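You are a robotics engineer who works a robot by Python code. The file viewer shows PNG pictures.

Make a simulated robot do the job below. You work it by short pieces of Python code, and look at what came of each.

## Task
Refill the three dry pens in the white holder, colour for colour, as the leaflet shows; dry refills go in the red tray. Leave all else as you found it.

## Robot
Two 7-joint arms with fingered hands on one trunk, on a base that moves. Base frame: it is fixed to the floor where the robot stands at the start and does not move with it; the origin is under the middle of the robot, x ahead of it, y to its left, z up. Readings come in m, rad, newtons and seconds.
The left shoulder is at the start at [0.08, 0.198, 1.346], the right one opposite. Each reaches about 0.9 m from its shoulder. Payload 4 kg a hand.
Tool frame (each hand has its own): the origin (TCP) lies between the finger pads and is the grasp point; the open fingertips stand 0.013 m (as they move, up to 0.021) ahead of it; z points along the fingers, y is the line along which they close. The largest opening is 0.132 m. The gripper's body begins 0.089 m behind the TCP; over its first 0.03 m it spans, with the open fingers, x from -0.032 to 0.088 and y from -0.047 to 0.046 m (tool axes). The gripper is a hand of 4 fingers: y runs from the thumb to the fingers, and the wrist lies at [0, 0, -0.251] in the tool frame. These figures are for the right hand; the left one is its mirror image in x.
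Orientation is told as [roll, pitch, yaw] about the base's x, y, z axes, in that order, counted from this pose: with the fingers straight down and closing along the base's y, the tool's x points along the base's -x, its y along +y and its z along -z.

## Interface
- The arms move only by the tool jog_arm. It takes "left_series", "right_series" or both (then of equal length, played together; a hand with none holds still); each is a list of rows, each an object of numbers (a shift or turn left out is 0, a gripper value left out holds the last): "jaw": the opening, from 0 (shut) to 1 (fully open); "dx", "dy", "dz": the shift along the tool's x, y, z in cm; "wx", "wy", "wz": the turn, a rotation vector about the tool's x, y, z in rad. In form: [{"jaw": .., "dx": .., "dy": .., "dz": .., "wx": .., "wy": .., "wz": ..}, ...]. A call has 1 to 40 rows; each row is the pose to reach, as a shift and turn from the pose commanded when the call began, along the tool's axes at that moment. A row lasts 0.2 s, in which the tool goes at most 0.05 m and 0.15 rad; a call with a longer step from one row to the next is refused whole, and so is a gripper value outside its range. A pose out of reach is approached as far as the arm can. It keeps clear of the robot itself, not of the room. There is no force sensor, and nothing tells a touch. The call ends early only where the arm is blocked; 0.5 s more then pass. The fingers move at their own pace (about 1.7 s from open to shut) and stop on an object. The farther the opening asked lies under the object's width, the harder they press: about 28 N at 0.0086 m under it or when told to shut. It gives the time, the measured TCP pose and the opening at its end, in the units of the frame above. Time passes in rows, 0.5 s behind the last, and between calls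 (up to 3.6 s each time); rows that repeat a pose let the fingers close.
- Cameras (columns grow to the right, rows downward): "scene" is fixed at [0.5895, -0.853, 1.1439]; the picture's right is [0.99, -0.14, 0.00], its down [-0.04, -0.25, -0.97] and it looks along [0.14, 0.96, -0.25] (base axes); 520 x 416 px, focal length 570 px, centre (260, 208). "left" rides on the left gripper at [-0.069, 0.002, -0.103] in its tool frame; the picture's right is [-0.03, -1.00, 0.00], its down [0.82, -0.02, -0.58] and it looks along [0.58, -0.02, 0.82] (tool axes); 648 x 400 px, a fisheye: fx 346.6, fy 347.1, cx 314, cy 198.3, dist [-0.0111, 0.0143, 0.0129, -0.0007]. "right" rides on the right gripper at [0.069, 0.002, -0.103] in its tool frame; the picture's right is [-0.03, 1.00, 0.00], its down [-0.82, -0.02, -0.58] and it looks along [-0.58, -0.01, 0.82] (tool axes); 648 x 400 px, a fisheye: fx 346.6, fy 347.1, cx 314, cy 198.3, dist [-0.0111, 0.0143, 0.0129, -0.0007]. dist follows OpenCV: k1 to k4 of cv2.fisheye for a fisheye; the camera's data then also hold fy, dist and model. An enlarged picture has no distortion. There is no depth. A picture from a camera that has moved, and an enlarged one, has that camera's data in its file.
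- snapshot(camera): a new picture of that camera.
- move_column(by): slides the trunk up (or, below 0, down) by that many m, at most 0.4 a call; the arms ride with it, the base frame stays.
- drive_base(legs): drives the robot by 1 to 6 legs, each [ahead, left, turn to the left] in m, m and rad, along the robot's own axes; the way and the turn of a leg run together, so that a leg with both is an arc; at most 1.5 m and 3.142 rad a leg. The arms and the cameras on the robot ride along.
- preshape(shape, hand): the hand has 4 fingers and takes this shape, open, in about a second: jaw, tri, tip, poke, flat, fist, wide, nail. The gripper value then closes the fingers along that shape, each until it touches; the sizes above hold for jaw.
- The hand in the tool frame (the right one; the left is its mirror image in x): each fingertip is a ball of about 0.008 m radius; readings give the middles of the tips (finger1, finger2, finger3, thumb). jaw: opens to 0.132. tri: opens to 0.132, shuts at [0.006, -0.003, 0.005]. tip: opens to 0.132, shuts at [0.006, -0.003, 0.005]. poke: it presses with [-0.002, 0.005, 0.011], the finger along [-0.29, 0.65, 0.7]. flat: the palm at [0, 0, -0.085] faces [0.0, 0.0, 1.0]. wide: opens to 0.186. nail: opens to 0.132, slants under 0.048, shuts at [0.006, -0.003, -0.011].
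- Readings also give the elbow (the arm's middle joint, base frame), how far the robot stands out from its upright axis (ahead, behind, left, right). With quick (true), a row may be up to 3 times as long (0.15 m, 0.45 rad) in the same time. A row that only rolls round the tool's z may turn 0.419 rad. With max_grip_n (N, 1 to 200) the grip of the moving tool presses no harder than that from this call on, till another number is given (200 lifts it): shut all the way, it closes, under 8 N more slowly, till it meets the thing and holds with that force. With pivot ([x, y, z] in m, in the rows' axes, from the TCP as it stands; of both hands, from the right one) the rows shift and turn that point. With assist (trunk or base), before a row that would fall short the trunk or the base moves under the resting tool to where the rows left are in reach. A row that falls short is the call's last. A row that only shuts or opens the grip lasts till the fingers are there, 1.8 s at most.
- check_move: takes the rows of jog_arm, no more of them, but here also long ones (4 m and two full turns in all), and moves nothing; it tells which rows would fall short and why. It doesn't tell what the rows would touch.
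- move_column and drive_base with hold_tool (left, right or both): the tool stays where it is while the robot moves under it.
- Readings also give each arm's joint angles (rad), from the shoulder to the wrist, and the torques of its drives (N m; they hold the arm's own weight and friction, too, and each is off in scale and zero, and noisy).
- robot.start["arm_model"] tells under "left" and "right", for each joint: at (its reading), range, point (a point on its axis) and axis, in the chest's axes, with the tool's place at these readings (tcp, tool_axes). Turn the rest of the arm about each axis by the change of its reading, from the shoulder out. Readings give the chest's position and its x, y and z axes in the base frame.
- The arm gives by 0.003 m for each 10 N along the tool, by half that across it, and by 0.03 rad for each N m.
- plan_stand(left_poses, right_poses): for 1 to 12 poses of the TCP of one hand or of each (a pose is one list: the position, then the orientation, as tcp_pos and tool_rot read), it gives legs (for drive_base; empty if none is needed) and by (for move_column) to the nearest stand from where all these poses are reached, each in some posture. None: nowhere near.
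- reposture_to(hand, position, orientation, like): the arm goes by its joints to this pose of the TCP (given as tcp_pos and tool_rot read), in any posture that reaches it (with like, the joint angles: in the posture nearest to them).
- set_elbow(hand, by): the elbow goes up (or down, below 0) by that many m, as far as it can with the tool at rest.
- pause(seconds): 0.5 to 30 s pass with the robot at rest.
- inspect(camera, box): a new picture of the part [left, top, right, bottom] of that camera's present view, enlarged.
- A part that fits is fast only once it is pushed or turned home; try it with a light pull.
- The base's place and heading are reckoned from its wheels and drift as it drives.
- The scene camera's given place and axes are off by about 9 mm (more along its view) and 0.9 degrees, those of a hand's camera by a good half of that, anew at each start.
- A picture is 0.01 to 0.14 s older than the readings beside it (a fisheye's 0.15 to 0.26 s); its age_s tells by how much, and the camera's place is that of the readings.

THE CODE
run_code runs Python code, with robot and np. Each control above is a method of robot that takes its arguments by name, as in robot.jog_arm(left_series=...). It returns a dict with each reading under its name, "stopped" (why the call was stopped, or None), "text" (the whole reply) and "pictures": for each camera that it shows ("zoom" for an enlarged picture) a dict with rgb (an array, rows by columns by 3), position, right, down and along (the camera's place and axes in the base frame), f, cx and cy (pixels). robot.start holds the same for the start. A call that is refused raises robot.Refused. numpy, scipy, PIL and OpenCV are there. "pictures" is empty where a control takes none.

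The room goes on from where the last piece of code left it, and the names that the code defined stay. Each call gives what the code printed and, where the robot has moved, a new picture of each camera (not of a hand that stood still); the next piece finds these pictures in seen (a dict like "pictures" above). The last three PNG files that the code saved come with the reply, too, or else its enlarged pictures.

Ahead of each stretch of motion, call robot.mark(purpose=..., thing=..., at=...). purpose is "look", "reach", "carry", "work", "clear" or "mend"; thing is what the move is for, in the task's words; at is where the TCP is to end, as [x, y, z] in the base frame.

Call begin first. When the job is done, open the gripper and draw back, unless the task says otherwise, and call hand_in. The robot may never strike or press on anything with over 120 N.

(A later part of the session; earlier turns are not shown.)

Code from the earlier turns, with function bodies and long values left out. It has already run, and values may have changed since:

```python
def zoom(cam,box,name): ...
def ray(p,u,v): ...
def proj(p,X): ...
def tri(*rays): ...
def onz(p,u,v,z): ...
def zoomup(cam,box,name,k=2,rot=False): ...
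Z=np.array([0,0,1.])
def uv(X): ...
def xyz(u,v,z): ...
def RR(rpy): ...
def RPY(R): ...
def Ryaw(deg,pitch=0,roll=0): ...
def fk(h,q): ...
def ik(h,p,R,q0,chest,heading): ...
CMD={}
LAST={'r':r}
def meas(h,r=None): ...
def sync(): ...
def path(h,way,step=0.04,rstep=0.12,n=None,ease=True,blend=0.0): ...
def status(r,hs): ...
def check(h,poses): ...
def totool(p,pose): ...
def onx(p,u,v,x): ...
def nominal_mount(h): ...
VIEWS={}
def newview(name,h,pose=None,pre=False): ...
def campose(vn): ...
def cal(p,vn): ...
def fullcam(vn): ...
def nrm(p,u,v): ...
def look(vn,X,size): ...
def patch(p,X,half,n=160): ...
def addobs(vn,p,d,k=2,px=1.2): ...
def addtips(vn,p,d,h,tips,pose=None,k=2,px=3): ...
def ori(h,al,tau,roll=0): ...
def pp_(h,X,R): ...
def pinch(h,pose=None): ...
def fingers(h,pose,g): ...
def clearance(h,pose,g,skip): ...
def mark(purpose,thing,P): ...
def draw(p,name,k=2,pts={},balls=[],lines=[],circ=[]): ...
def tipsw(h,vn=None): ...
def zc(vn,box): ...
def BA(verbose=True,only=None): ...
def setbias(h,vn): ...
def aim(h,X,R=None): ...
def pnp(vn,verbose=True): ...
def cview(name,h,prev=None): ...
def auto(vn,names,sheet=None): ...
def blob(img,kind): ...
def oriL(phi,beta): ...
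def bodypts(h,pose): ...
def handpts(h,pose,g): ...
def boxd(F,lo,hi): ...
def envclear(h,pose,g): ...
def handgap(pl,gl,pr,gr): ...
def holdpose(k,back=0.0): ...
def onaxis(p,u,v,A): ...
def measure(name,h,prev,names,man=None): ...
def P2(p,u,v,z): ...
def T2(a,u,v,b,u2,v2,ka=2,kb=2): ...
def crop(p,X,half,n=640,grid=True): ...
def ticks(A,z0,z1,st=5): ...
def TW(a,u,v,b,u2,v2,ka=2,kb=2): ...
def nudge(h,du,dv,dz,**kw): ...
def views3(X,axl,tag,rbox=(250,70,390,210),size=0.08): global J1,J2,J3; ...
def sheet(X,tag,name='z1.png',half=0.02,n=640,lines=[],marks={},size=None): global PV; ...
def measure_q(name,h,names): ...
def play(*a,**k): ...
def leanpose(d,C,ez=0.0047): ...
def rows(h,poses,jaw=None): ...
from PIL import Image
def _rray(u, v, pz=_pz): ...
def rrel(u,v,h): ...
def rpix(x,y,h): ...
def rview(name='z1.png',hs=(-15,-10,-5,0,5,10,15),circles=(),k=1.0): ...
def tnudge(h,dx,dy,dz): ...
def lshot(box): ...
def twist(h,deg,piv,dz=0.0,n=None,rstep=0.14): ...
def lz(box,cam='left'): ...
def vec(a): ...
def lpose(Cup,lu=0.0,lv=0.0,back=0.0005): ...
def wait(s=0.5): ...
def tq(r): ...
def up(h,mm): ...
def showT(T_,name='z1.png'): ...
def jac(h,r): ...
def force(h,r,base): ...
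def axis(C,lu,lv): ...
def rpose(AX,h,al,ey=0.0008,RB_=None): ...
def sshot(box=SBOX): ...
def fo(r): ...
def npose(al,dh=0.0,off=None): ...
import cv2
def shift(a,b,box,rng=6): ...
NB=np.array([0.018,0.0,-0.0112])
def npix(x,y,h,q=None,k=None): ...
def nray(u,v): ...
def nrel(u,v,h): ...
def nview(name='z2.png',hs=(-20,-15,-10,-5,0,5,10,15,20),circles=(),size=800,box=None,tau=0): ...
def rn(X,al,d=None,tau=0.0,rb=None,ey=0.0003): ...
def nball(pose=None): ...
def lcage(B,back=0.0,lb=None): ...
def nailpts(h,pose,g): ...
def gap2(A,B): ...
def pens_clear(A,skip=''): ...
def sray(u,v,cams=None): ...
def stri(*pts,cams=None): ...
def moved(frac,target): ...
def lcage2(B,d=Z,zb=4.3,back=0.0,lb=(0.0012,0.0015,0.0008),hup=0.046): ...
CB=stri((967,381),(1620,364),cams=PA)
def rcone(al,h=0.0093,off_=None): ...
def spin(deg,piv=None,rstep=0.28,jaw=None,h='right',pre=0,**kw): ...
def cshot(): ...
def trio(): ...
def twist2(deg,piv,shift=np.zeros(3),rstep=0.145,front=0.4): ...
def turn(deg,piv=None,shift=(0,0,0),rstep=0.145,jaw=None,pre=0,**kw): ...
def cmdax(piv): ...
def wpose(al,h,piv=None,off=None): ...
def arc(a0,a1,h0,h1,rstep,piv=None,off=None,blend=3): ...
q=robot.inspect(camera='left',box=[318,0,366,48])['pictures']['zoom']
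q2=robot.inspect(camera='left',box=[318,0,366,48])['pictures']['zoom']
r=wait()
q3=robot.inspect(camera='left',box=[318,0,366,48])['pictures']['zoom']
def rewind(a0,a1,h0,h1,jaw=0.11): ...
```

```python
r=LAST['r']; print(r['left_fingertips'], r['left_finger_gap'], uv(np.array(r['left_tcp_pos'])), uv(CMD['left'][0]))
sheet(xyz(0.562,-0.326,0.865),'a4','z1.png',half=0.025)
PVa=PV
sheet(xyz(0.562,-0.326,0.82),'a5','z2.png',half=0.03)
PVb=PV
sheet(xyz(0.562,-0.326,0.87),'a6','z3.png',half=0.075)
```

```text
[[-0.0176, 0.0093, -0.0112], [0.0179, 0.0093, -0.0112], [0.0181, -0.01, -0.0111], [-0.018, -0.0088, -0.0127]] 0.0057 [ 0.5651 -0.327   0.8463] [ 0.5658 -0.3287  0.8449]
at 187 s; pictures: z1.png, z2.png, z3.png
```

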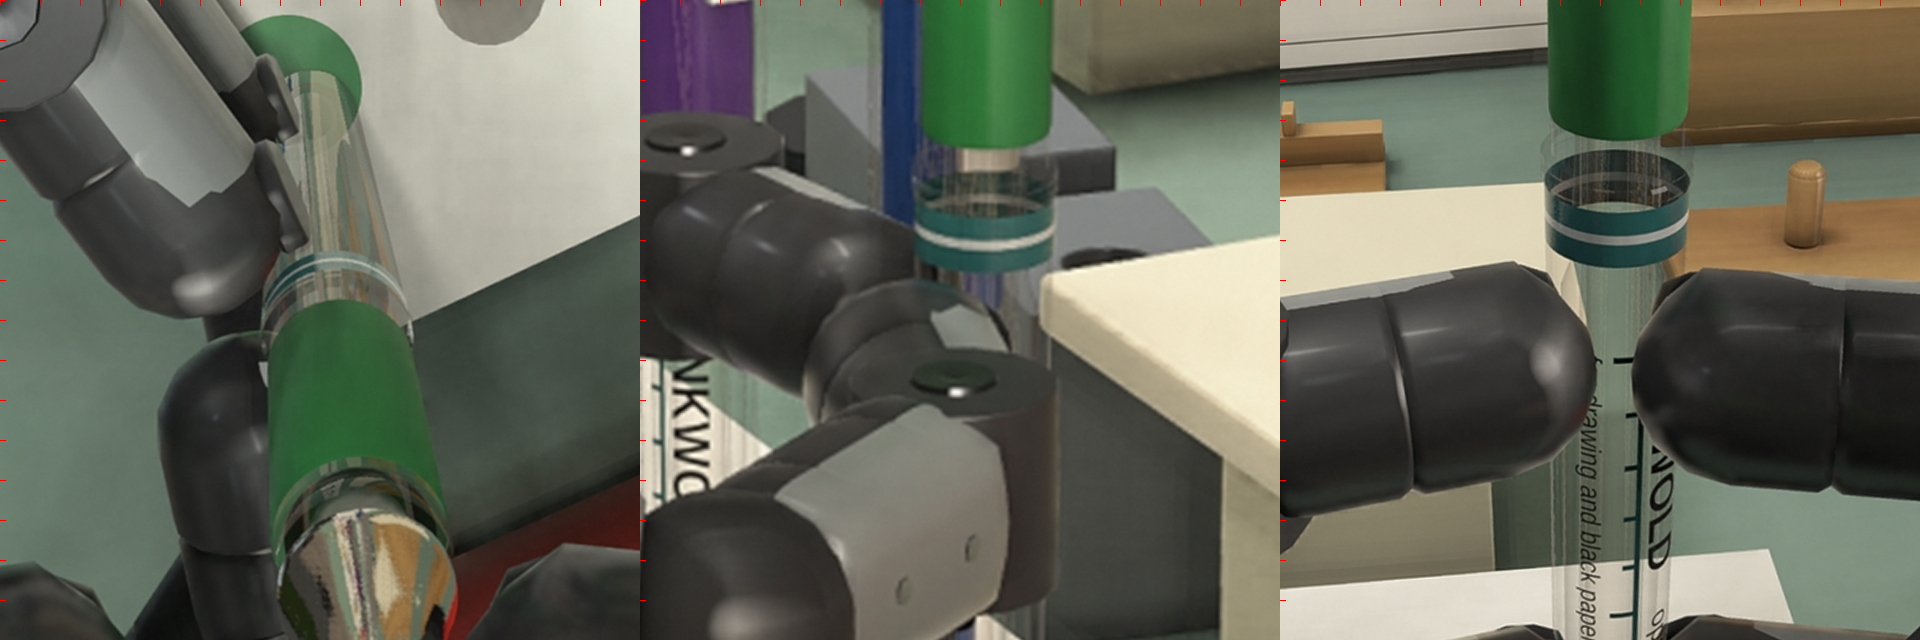

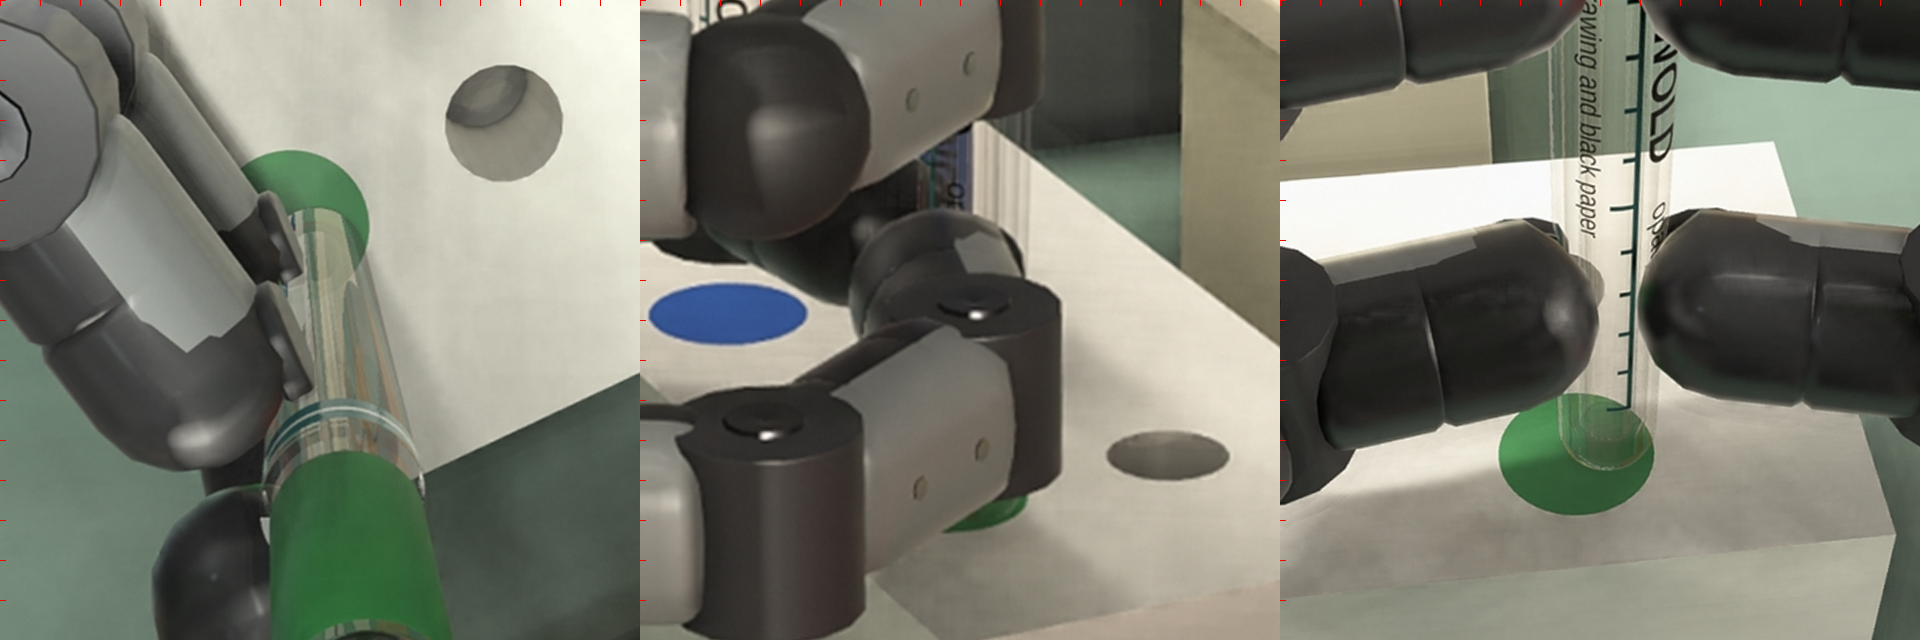

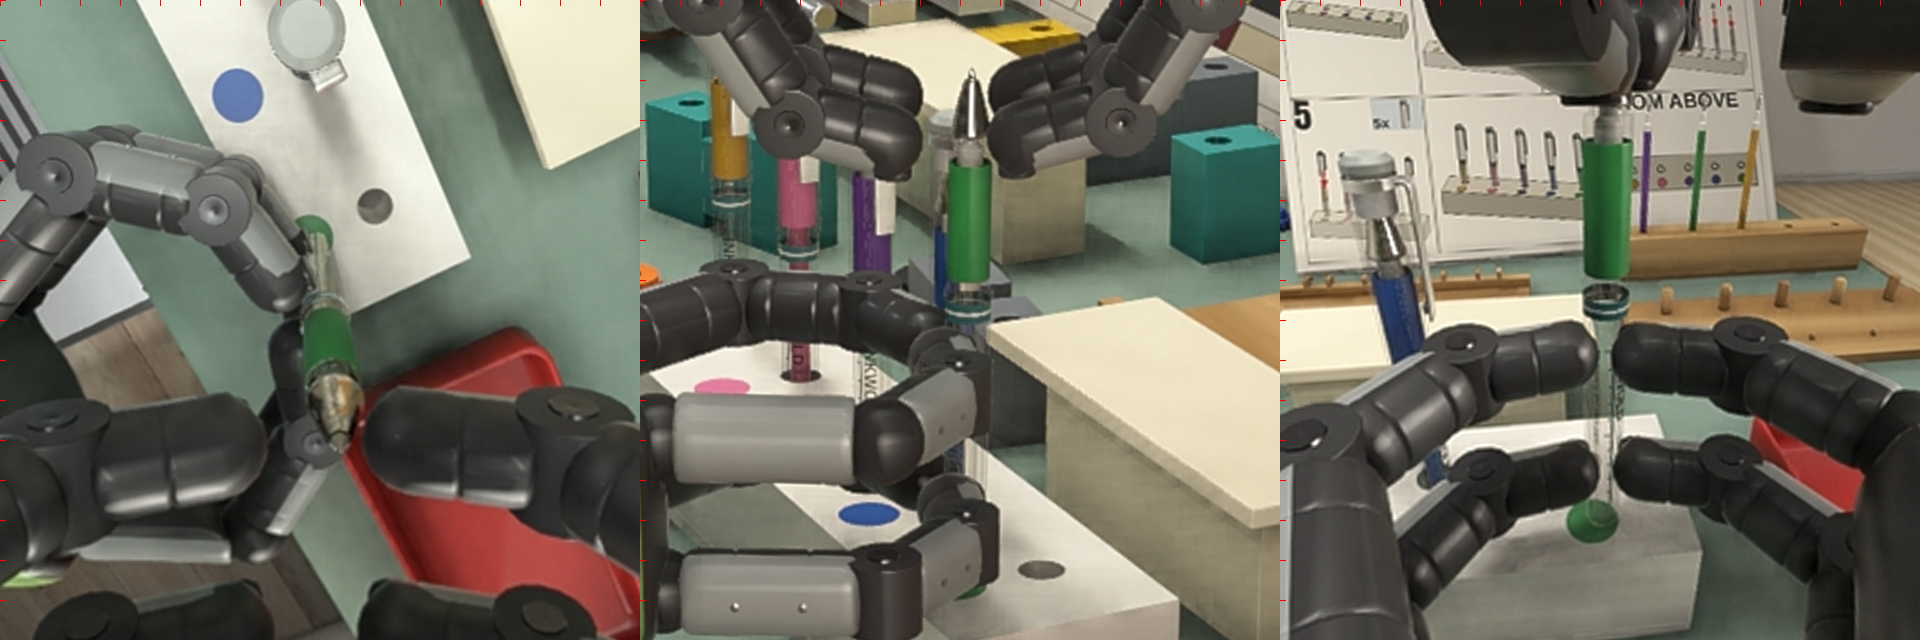

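```python
print([k for k in VIEWS][-14:])
ims=[]
for t in ['La1','La2','La3']:
    c=fullcam(t); ims.append(cv2.resize(c['rgb'][130:320,260:400],None,fx=4.5,fy=4.5,interpolation=cv2.INTER_CUBIC))
Image.fromarray(np.hstack(ims)).save('z1.png')
ims=[]
for t in ['Ra1','Ra3']:
    c=fullcam(t); ims.append(cv2.resize(c['rgb'][20:180,250:380],None,fx=6,fy=6,interpolation=cv2.INTER_CUBIC))
Image.fromarray(np.hstack(ims)).save('z2.png')
sheet(xyz(0.562,-0.324,0.865),'a7','z3.png',half=0.0125)
```

```text
['Rt9', 'Lt9', 'Ra1', 'La1', 'Ra2', 'La2', 'Ra3', 'La3', 'Ra4', 'La4', 'Ra5', 'La5', 'Ra6', 'La6']
at 187 s; pictures: z1.png, z2.png, z3.png
```

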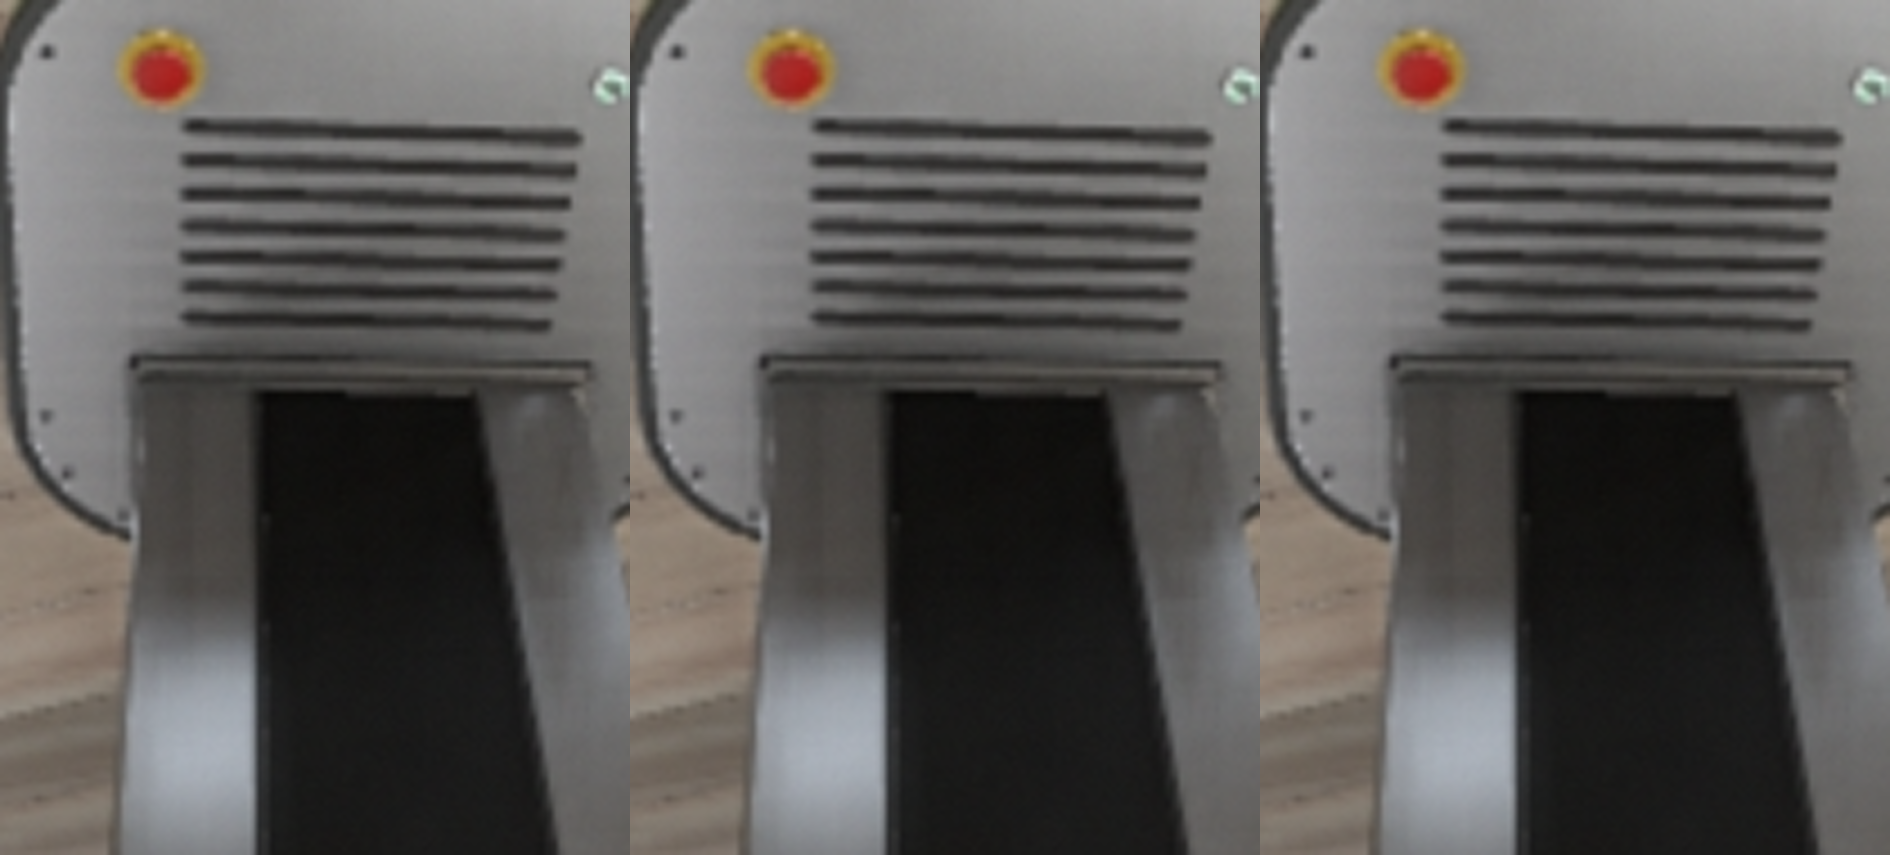

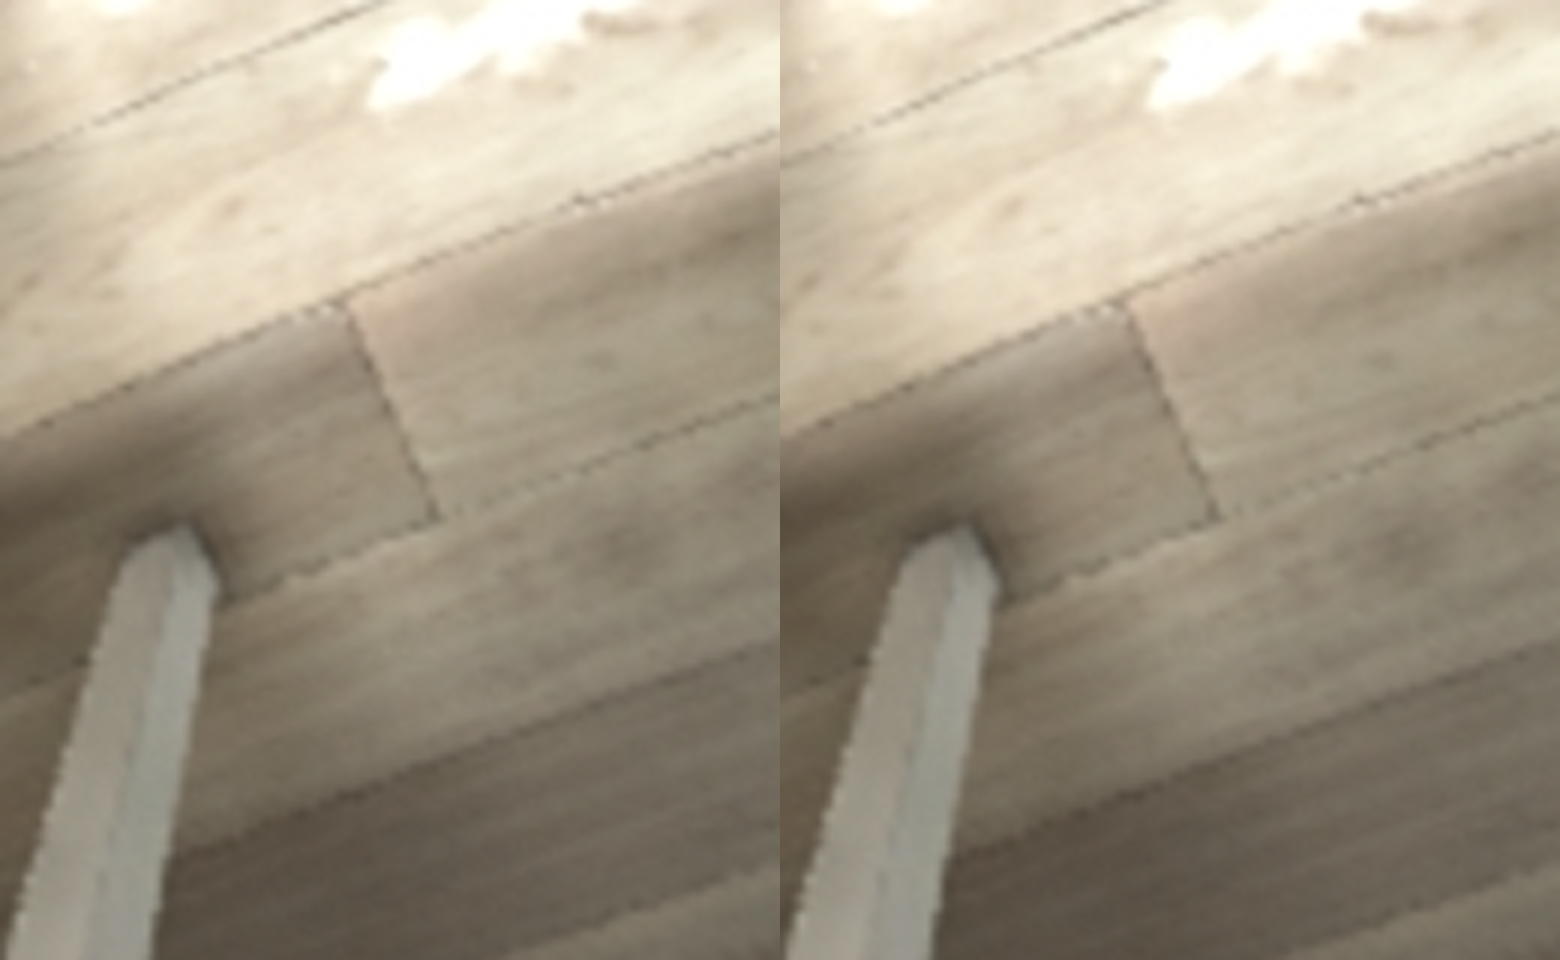

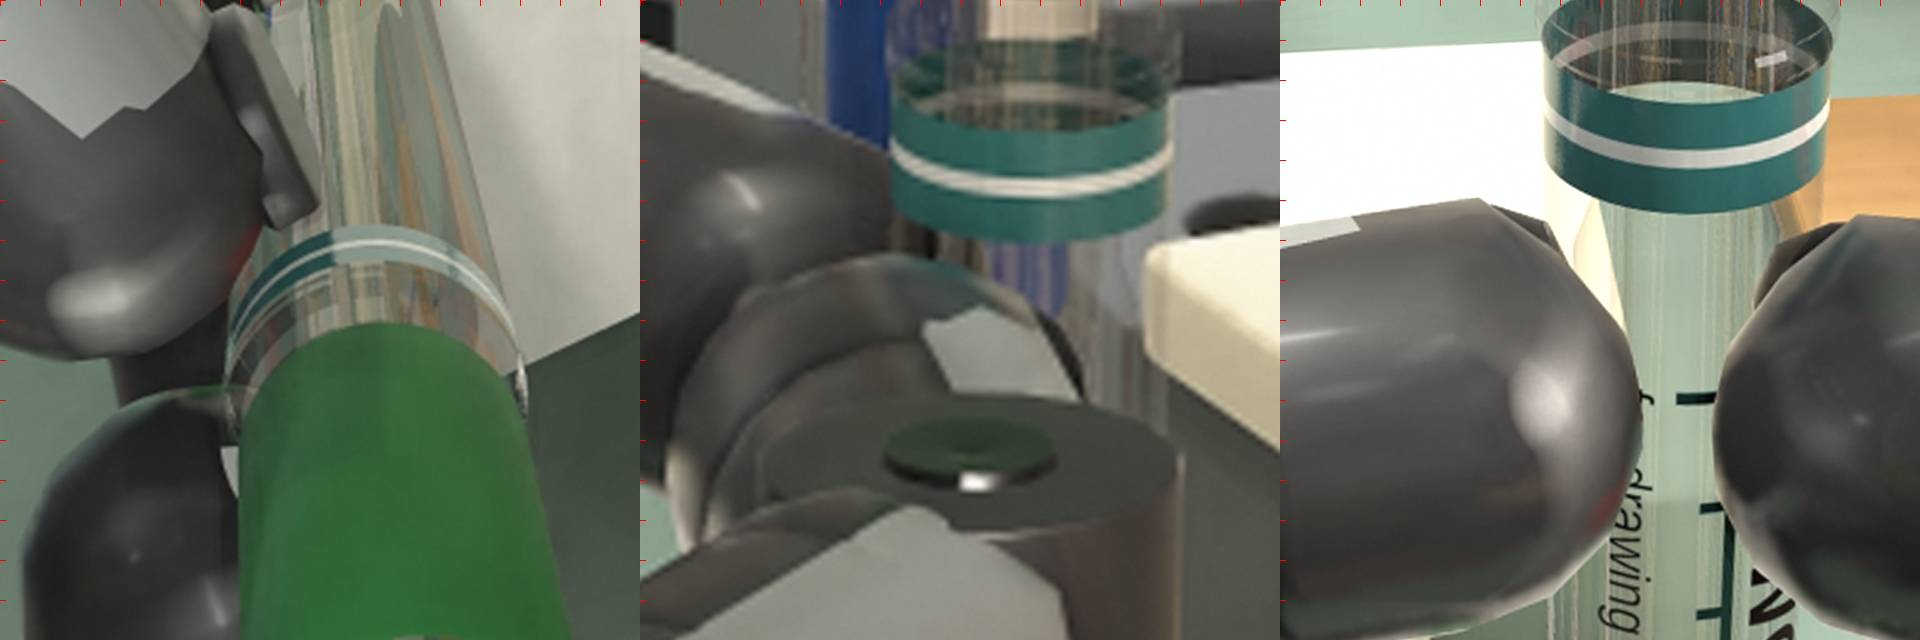

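```python
nview(None)
print('rim',nrel(473,335,-9.3),'cone top',nrel(487,462,3.4),'tip',nrel(489,497,6.3))
print('before: rim',nrel(428,368,-9.3),'cone top',nrel(432,492,3.4))
sheet(xyz(0.562,-0.326,0.865),'a8','z1.png',half=0.075)
PV1=PV
print('ring'); Xr=stri((640+345,240),(1280+338,212),cams=PVa)
print('tip');  
sheet(CB+0.005*Z,'a9','z1.png',half=0.02)
Xs=stri((640+390,475),(1280+325,461))
print('bottom'); o,dd=sray(1280+327,437,PVb); t=(0.8036-o[2])/dd[2]; print(uv(o+t*dd))
print('left true',uv(pinch('left',VIEWS['La9']['fit'])), 'a1',uv(pinch('left',VIEWS['La1']['fit'])))
print('right true ball',uv(VIEWS['Ra9']['fit'][0]+VIEWS['Ra9']['fit'][1]@NB),'a1',uv(VIEWS['Ra1']['fit'][0]+VIEWS['Ra1']['fit'][1]@NB),'cmd',uv(CMD['right'][0]+CMD['right'][1]@NB))
```

```text
rim [3.42 3.52] cone top [2.65 3.93] tip [2.36 3.94]
before: rim [1.54 1.07] cone top [1.06 1.22]
ring
uvz [ 0.5636 -0.3277  0.8727] res [0.8, 0.8]
tip
uvz [ 0.5637 -0.3279  0.9094] res [0.4, 0.4]
bottom
[ 0.5611 -0.3266  0.8036]
left true [ 0.572  -0.3274  0.8645] a1 [ 0.5717 -0.3273  0.8645]
right true ball [ 0.5606 -0.3255  0.9265] a1 [ 0.5606 -0.3255  0.9257] cmd [ 0.5606 -0.3255  0.9265]
at 187 s; pictures: z1.png
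```

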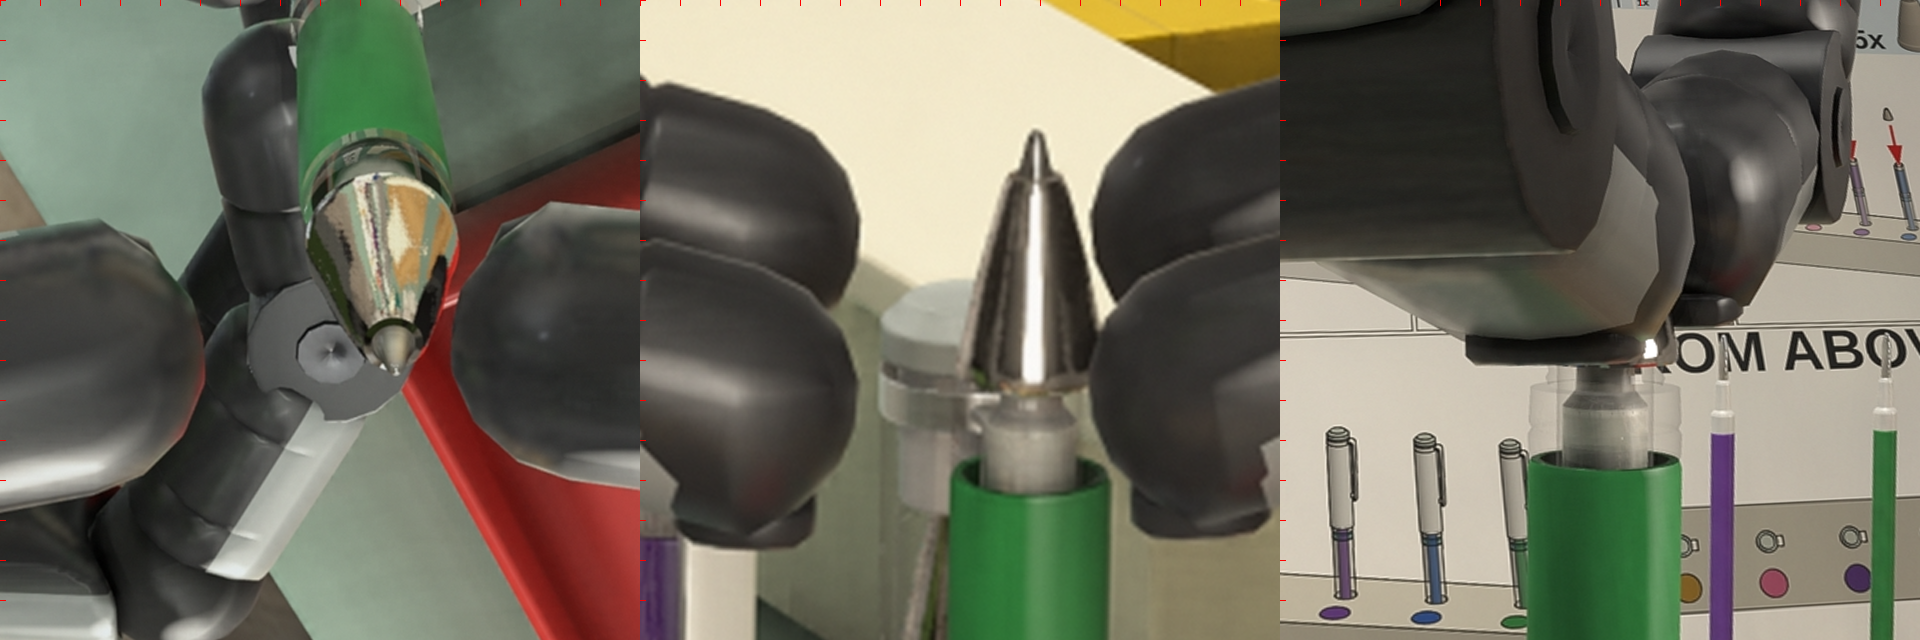

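```python
p1=tnudge('right',1.8,3.3,0.0)
mark('mend','green pen barrel',p1[0])
r=play(right=[p1,p1],rjaw=0.11,quiet=True); r=wait(); fo(r)
nview('z2.png',circles=[(-9.3,4.6)])
sheet(CB+0.005*Z,'b1','z1.png',half=0.02)
```

```text
188.7 L [ 0.  -0.1  0.4] R [-0.9 -0.2 -1.2] j7 0.17 gap 0.0138 [0.0183, 0.015, -0.0106] [0.0184, -0.0145, -0.0095]
at 189 s; pictures: scene, right, z2.png, z1.png
```

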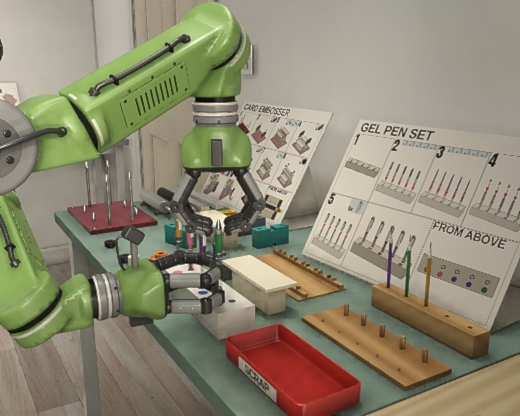

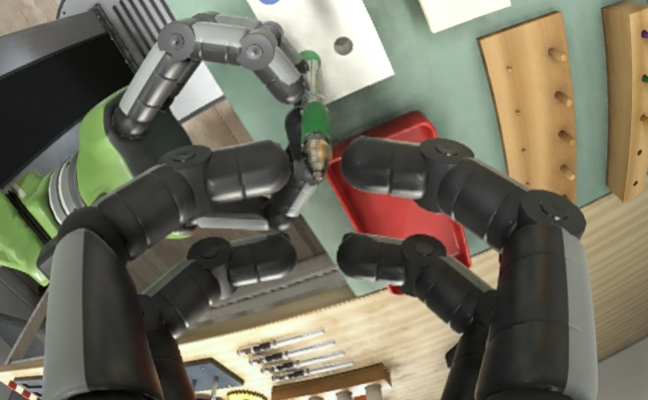

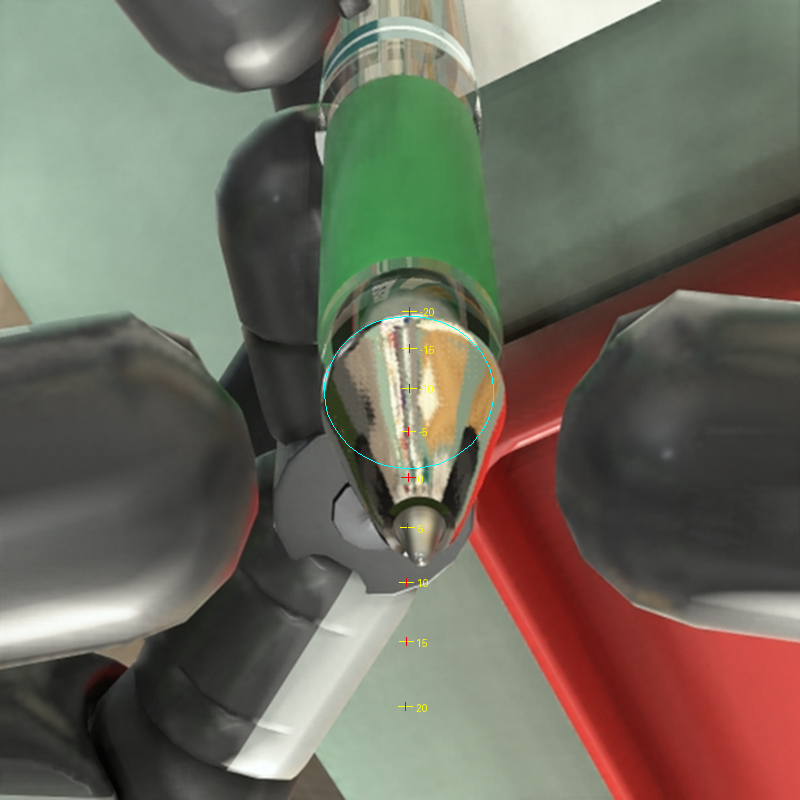

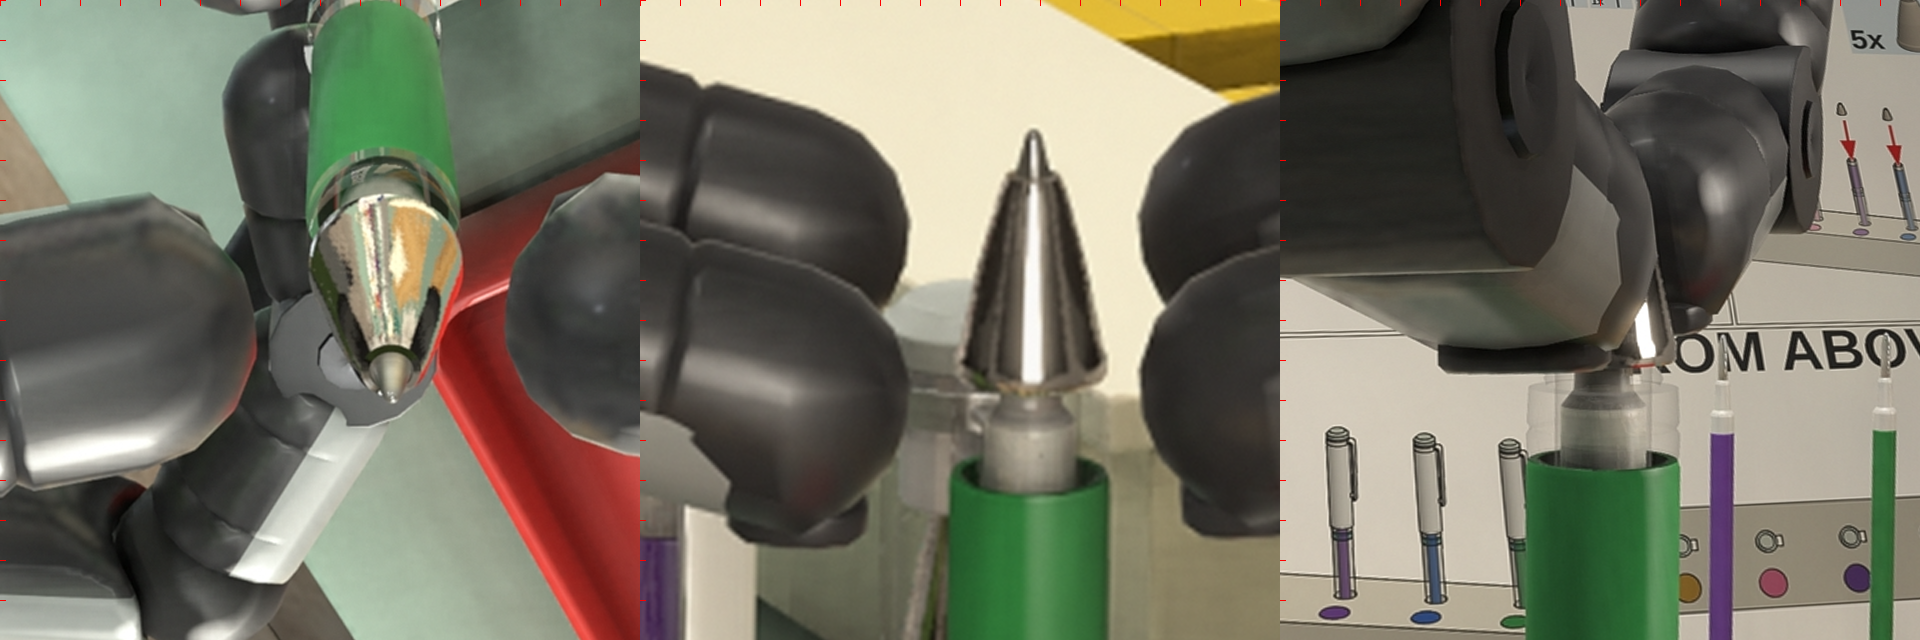

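```python
r=play(right=[CMD['right']],rjaw=0,max_grip_n=20,quiet=True); fo(r)
r=play(right=[up('right',-1.8)],rjaw=0,quiet=True); r=wait(); fo(r)
nview('z2.png',circles=[(-9.3,4.6)])
sheet(xyz(0.562,-0.326,0.895),'b2','z1.png',half=0.04)
```

```text
189.8 L [ 0.8 -0.2  0.6] R [-2.3 -0.4 -0.8] j7 0.14 gap 0.0012 [0.0176, 0.0083, -0.0101] [0.0191, -0.0088, -0.0116]
191.1 L [1.2 0.4 2.1] R [-2.2 -0.9 -6.3] j7 0.18 gap 0.0001 [0.0184, 0.0097, -0.011] [0.0173, -0.0088, -0.0112]
at 191 s; pictures: scene, right, left, z2.png, z1.png
```

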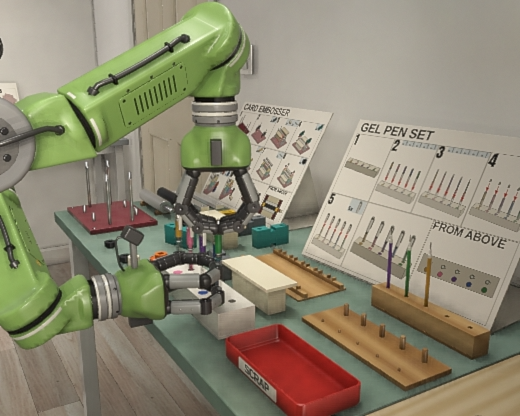

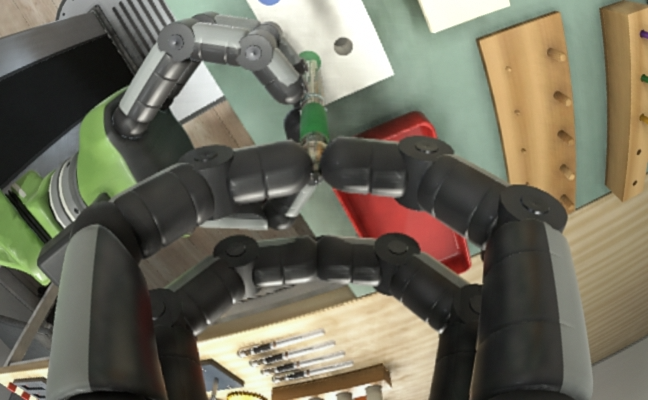

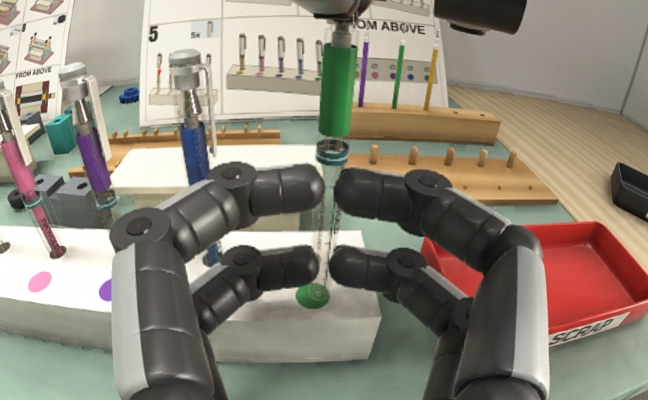

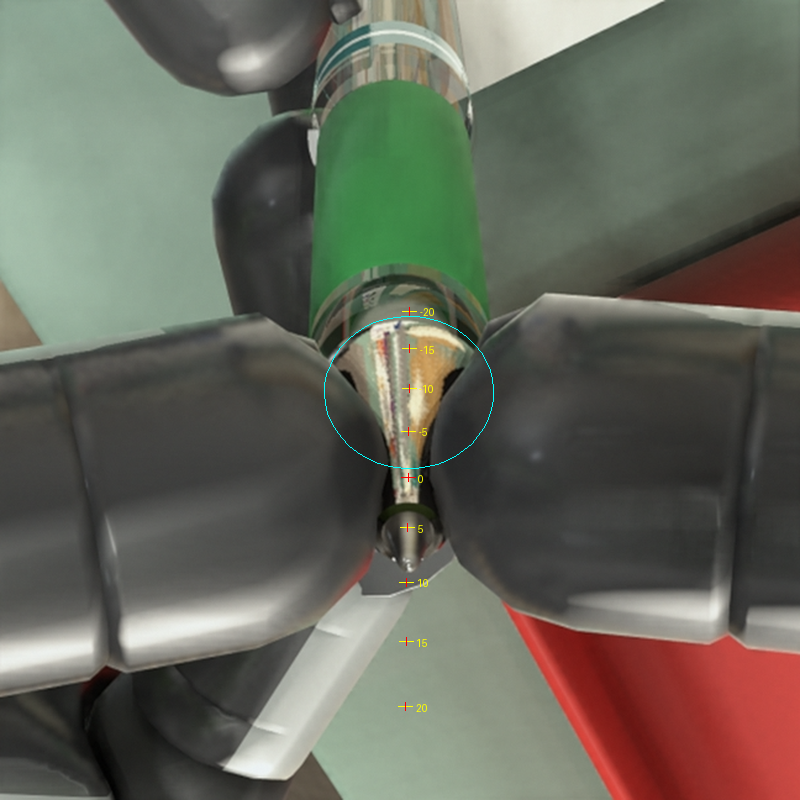

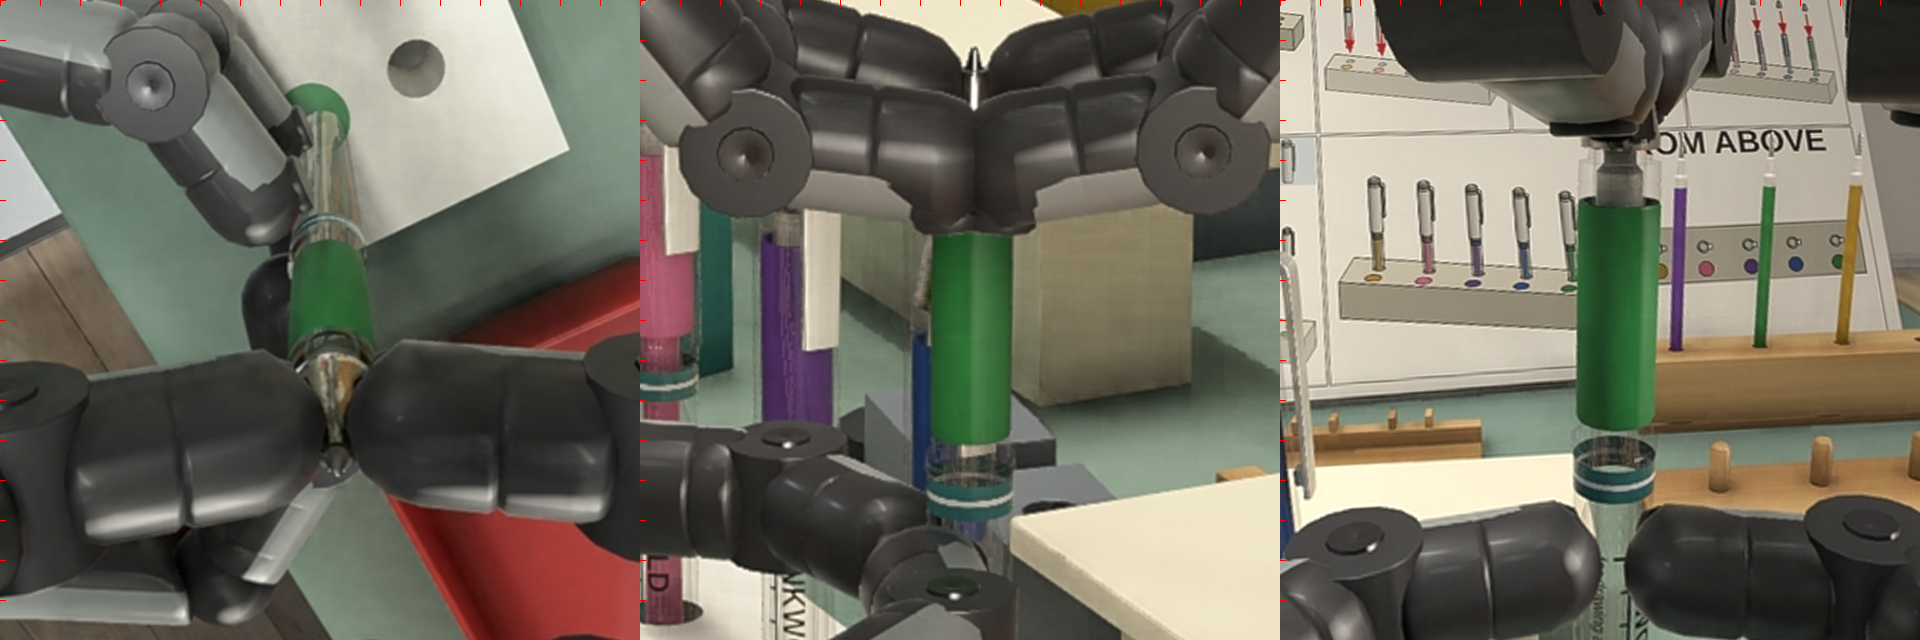

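```python
L0=CMD['left']; L1=tnudge('left',0,0,4.8)
mark('mend','green pen barrel',L1[0])
r=play(left=[L0,L1,L1],ljaw=0.1,quiet=True); r=wait(); fo(r)
sheet(xyz(0.562,-0.326,0.88),'b3','z1.png',half=0.04)
print('left true',uv(pinch('left',VIEWS['Lb3']['fit'])))
```

```text
193.3 L [-0.  -0.1  0.1] R [-0.5  0.  -6.6] j7 0.2 gap 0.0001 [0.0184, 0.0097, -0.011] [0.0188, -0.0093, -0.0108]
left true [ 0.5764 -0.3277  0.8639]
at 193 s; pictures: scene, left, z1.png
```

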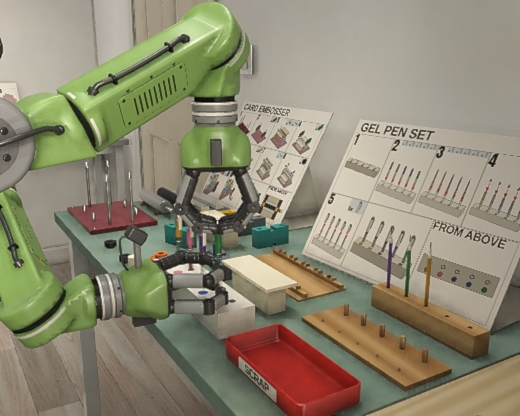

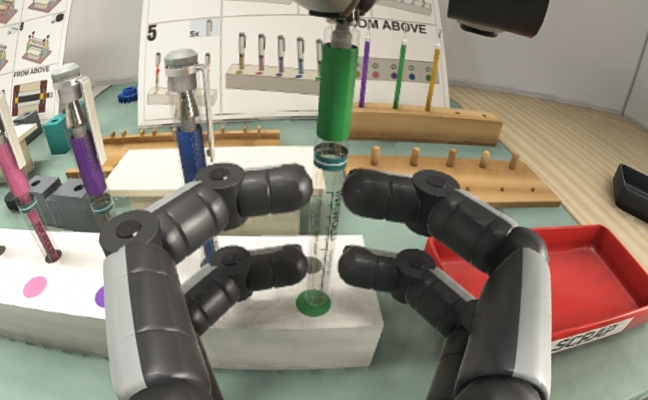

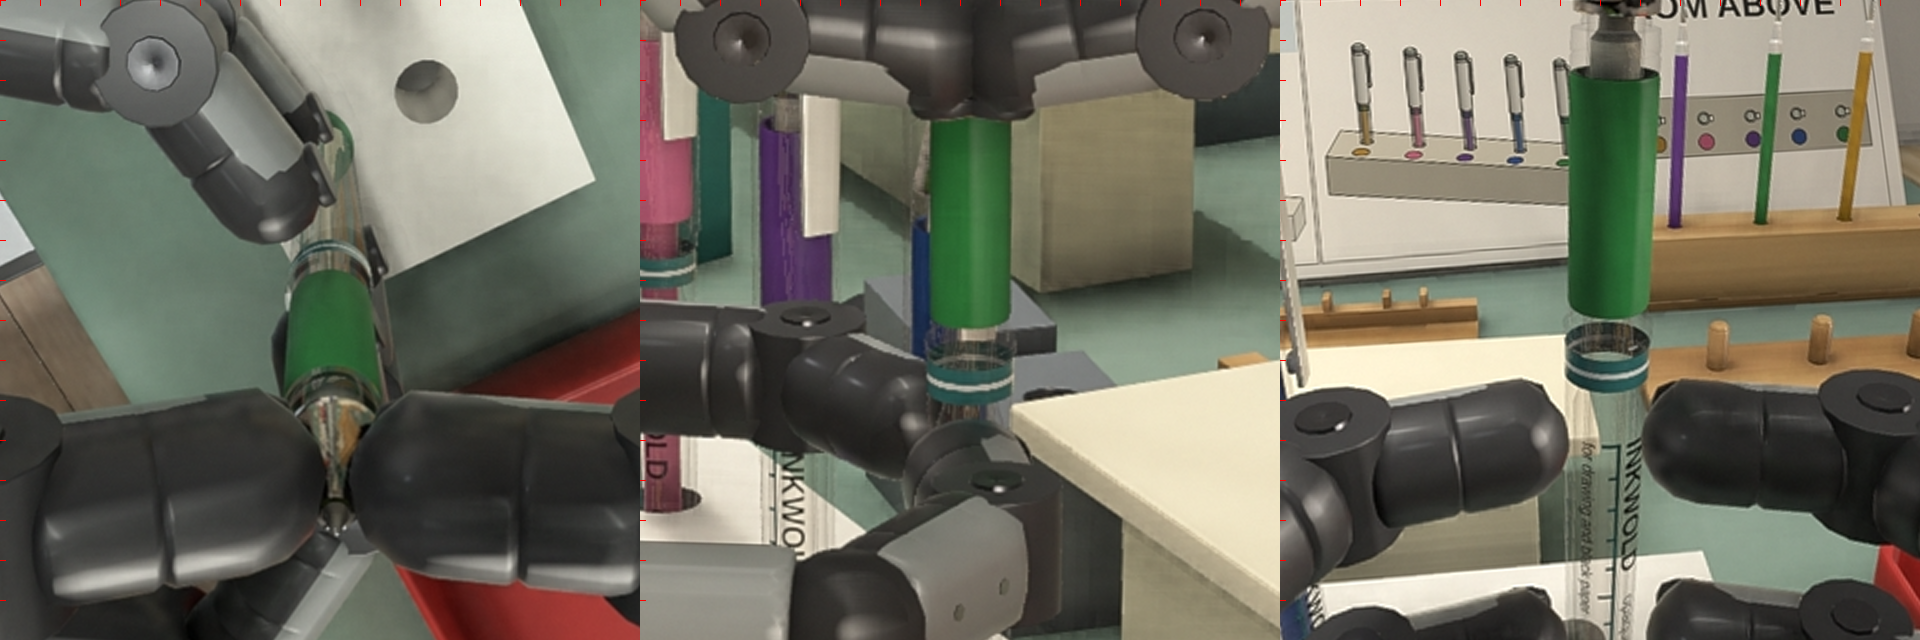

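```python
stri((970,372),(1607,362))
r=play(left=[CMD['left']],ljaw=0,max_grip_n=26,quiet=True); r=wait(); fo(r); print(r['left_fingertips'],r['left_finger_gap'])
sheet(xyz(0.562,-0.326,0.88),'b4','z1.png',half=0.04)
print('left true',uv(pinch('left',VIEWS['Lb4']['fit'])))
```

```text
uvz [ 0.5629 -0.327   0.8734] res [0.1, 0.1]
194.6 L [0.7 0.7 1. ] R [-2.1 -1.6 -6.4] j7 0.2 gap 0.0001 [0.0184, 0.0097, -0.011] [0.0188, -0.0093, -0.0108]
[[-0.0178, 0.0109, -0.0105], [0.0177, 0.0111, -0.0117], [0.0184, -0.0085, -0.0108], [-0.0187, -0.0102, -0.0125]] 0.0053
left true [ 0.5762 -0.3277  0.864 ]
at 195 s; pictures: scene, left, z1.png
```

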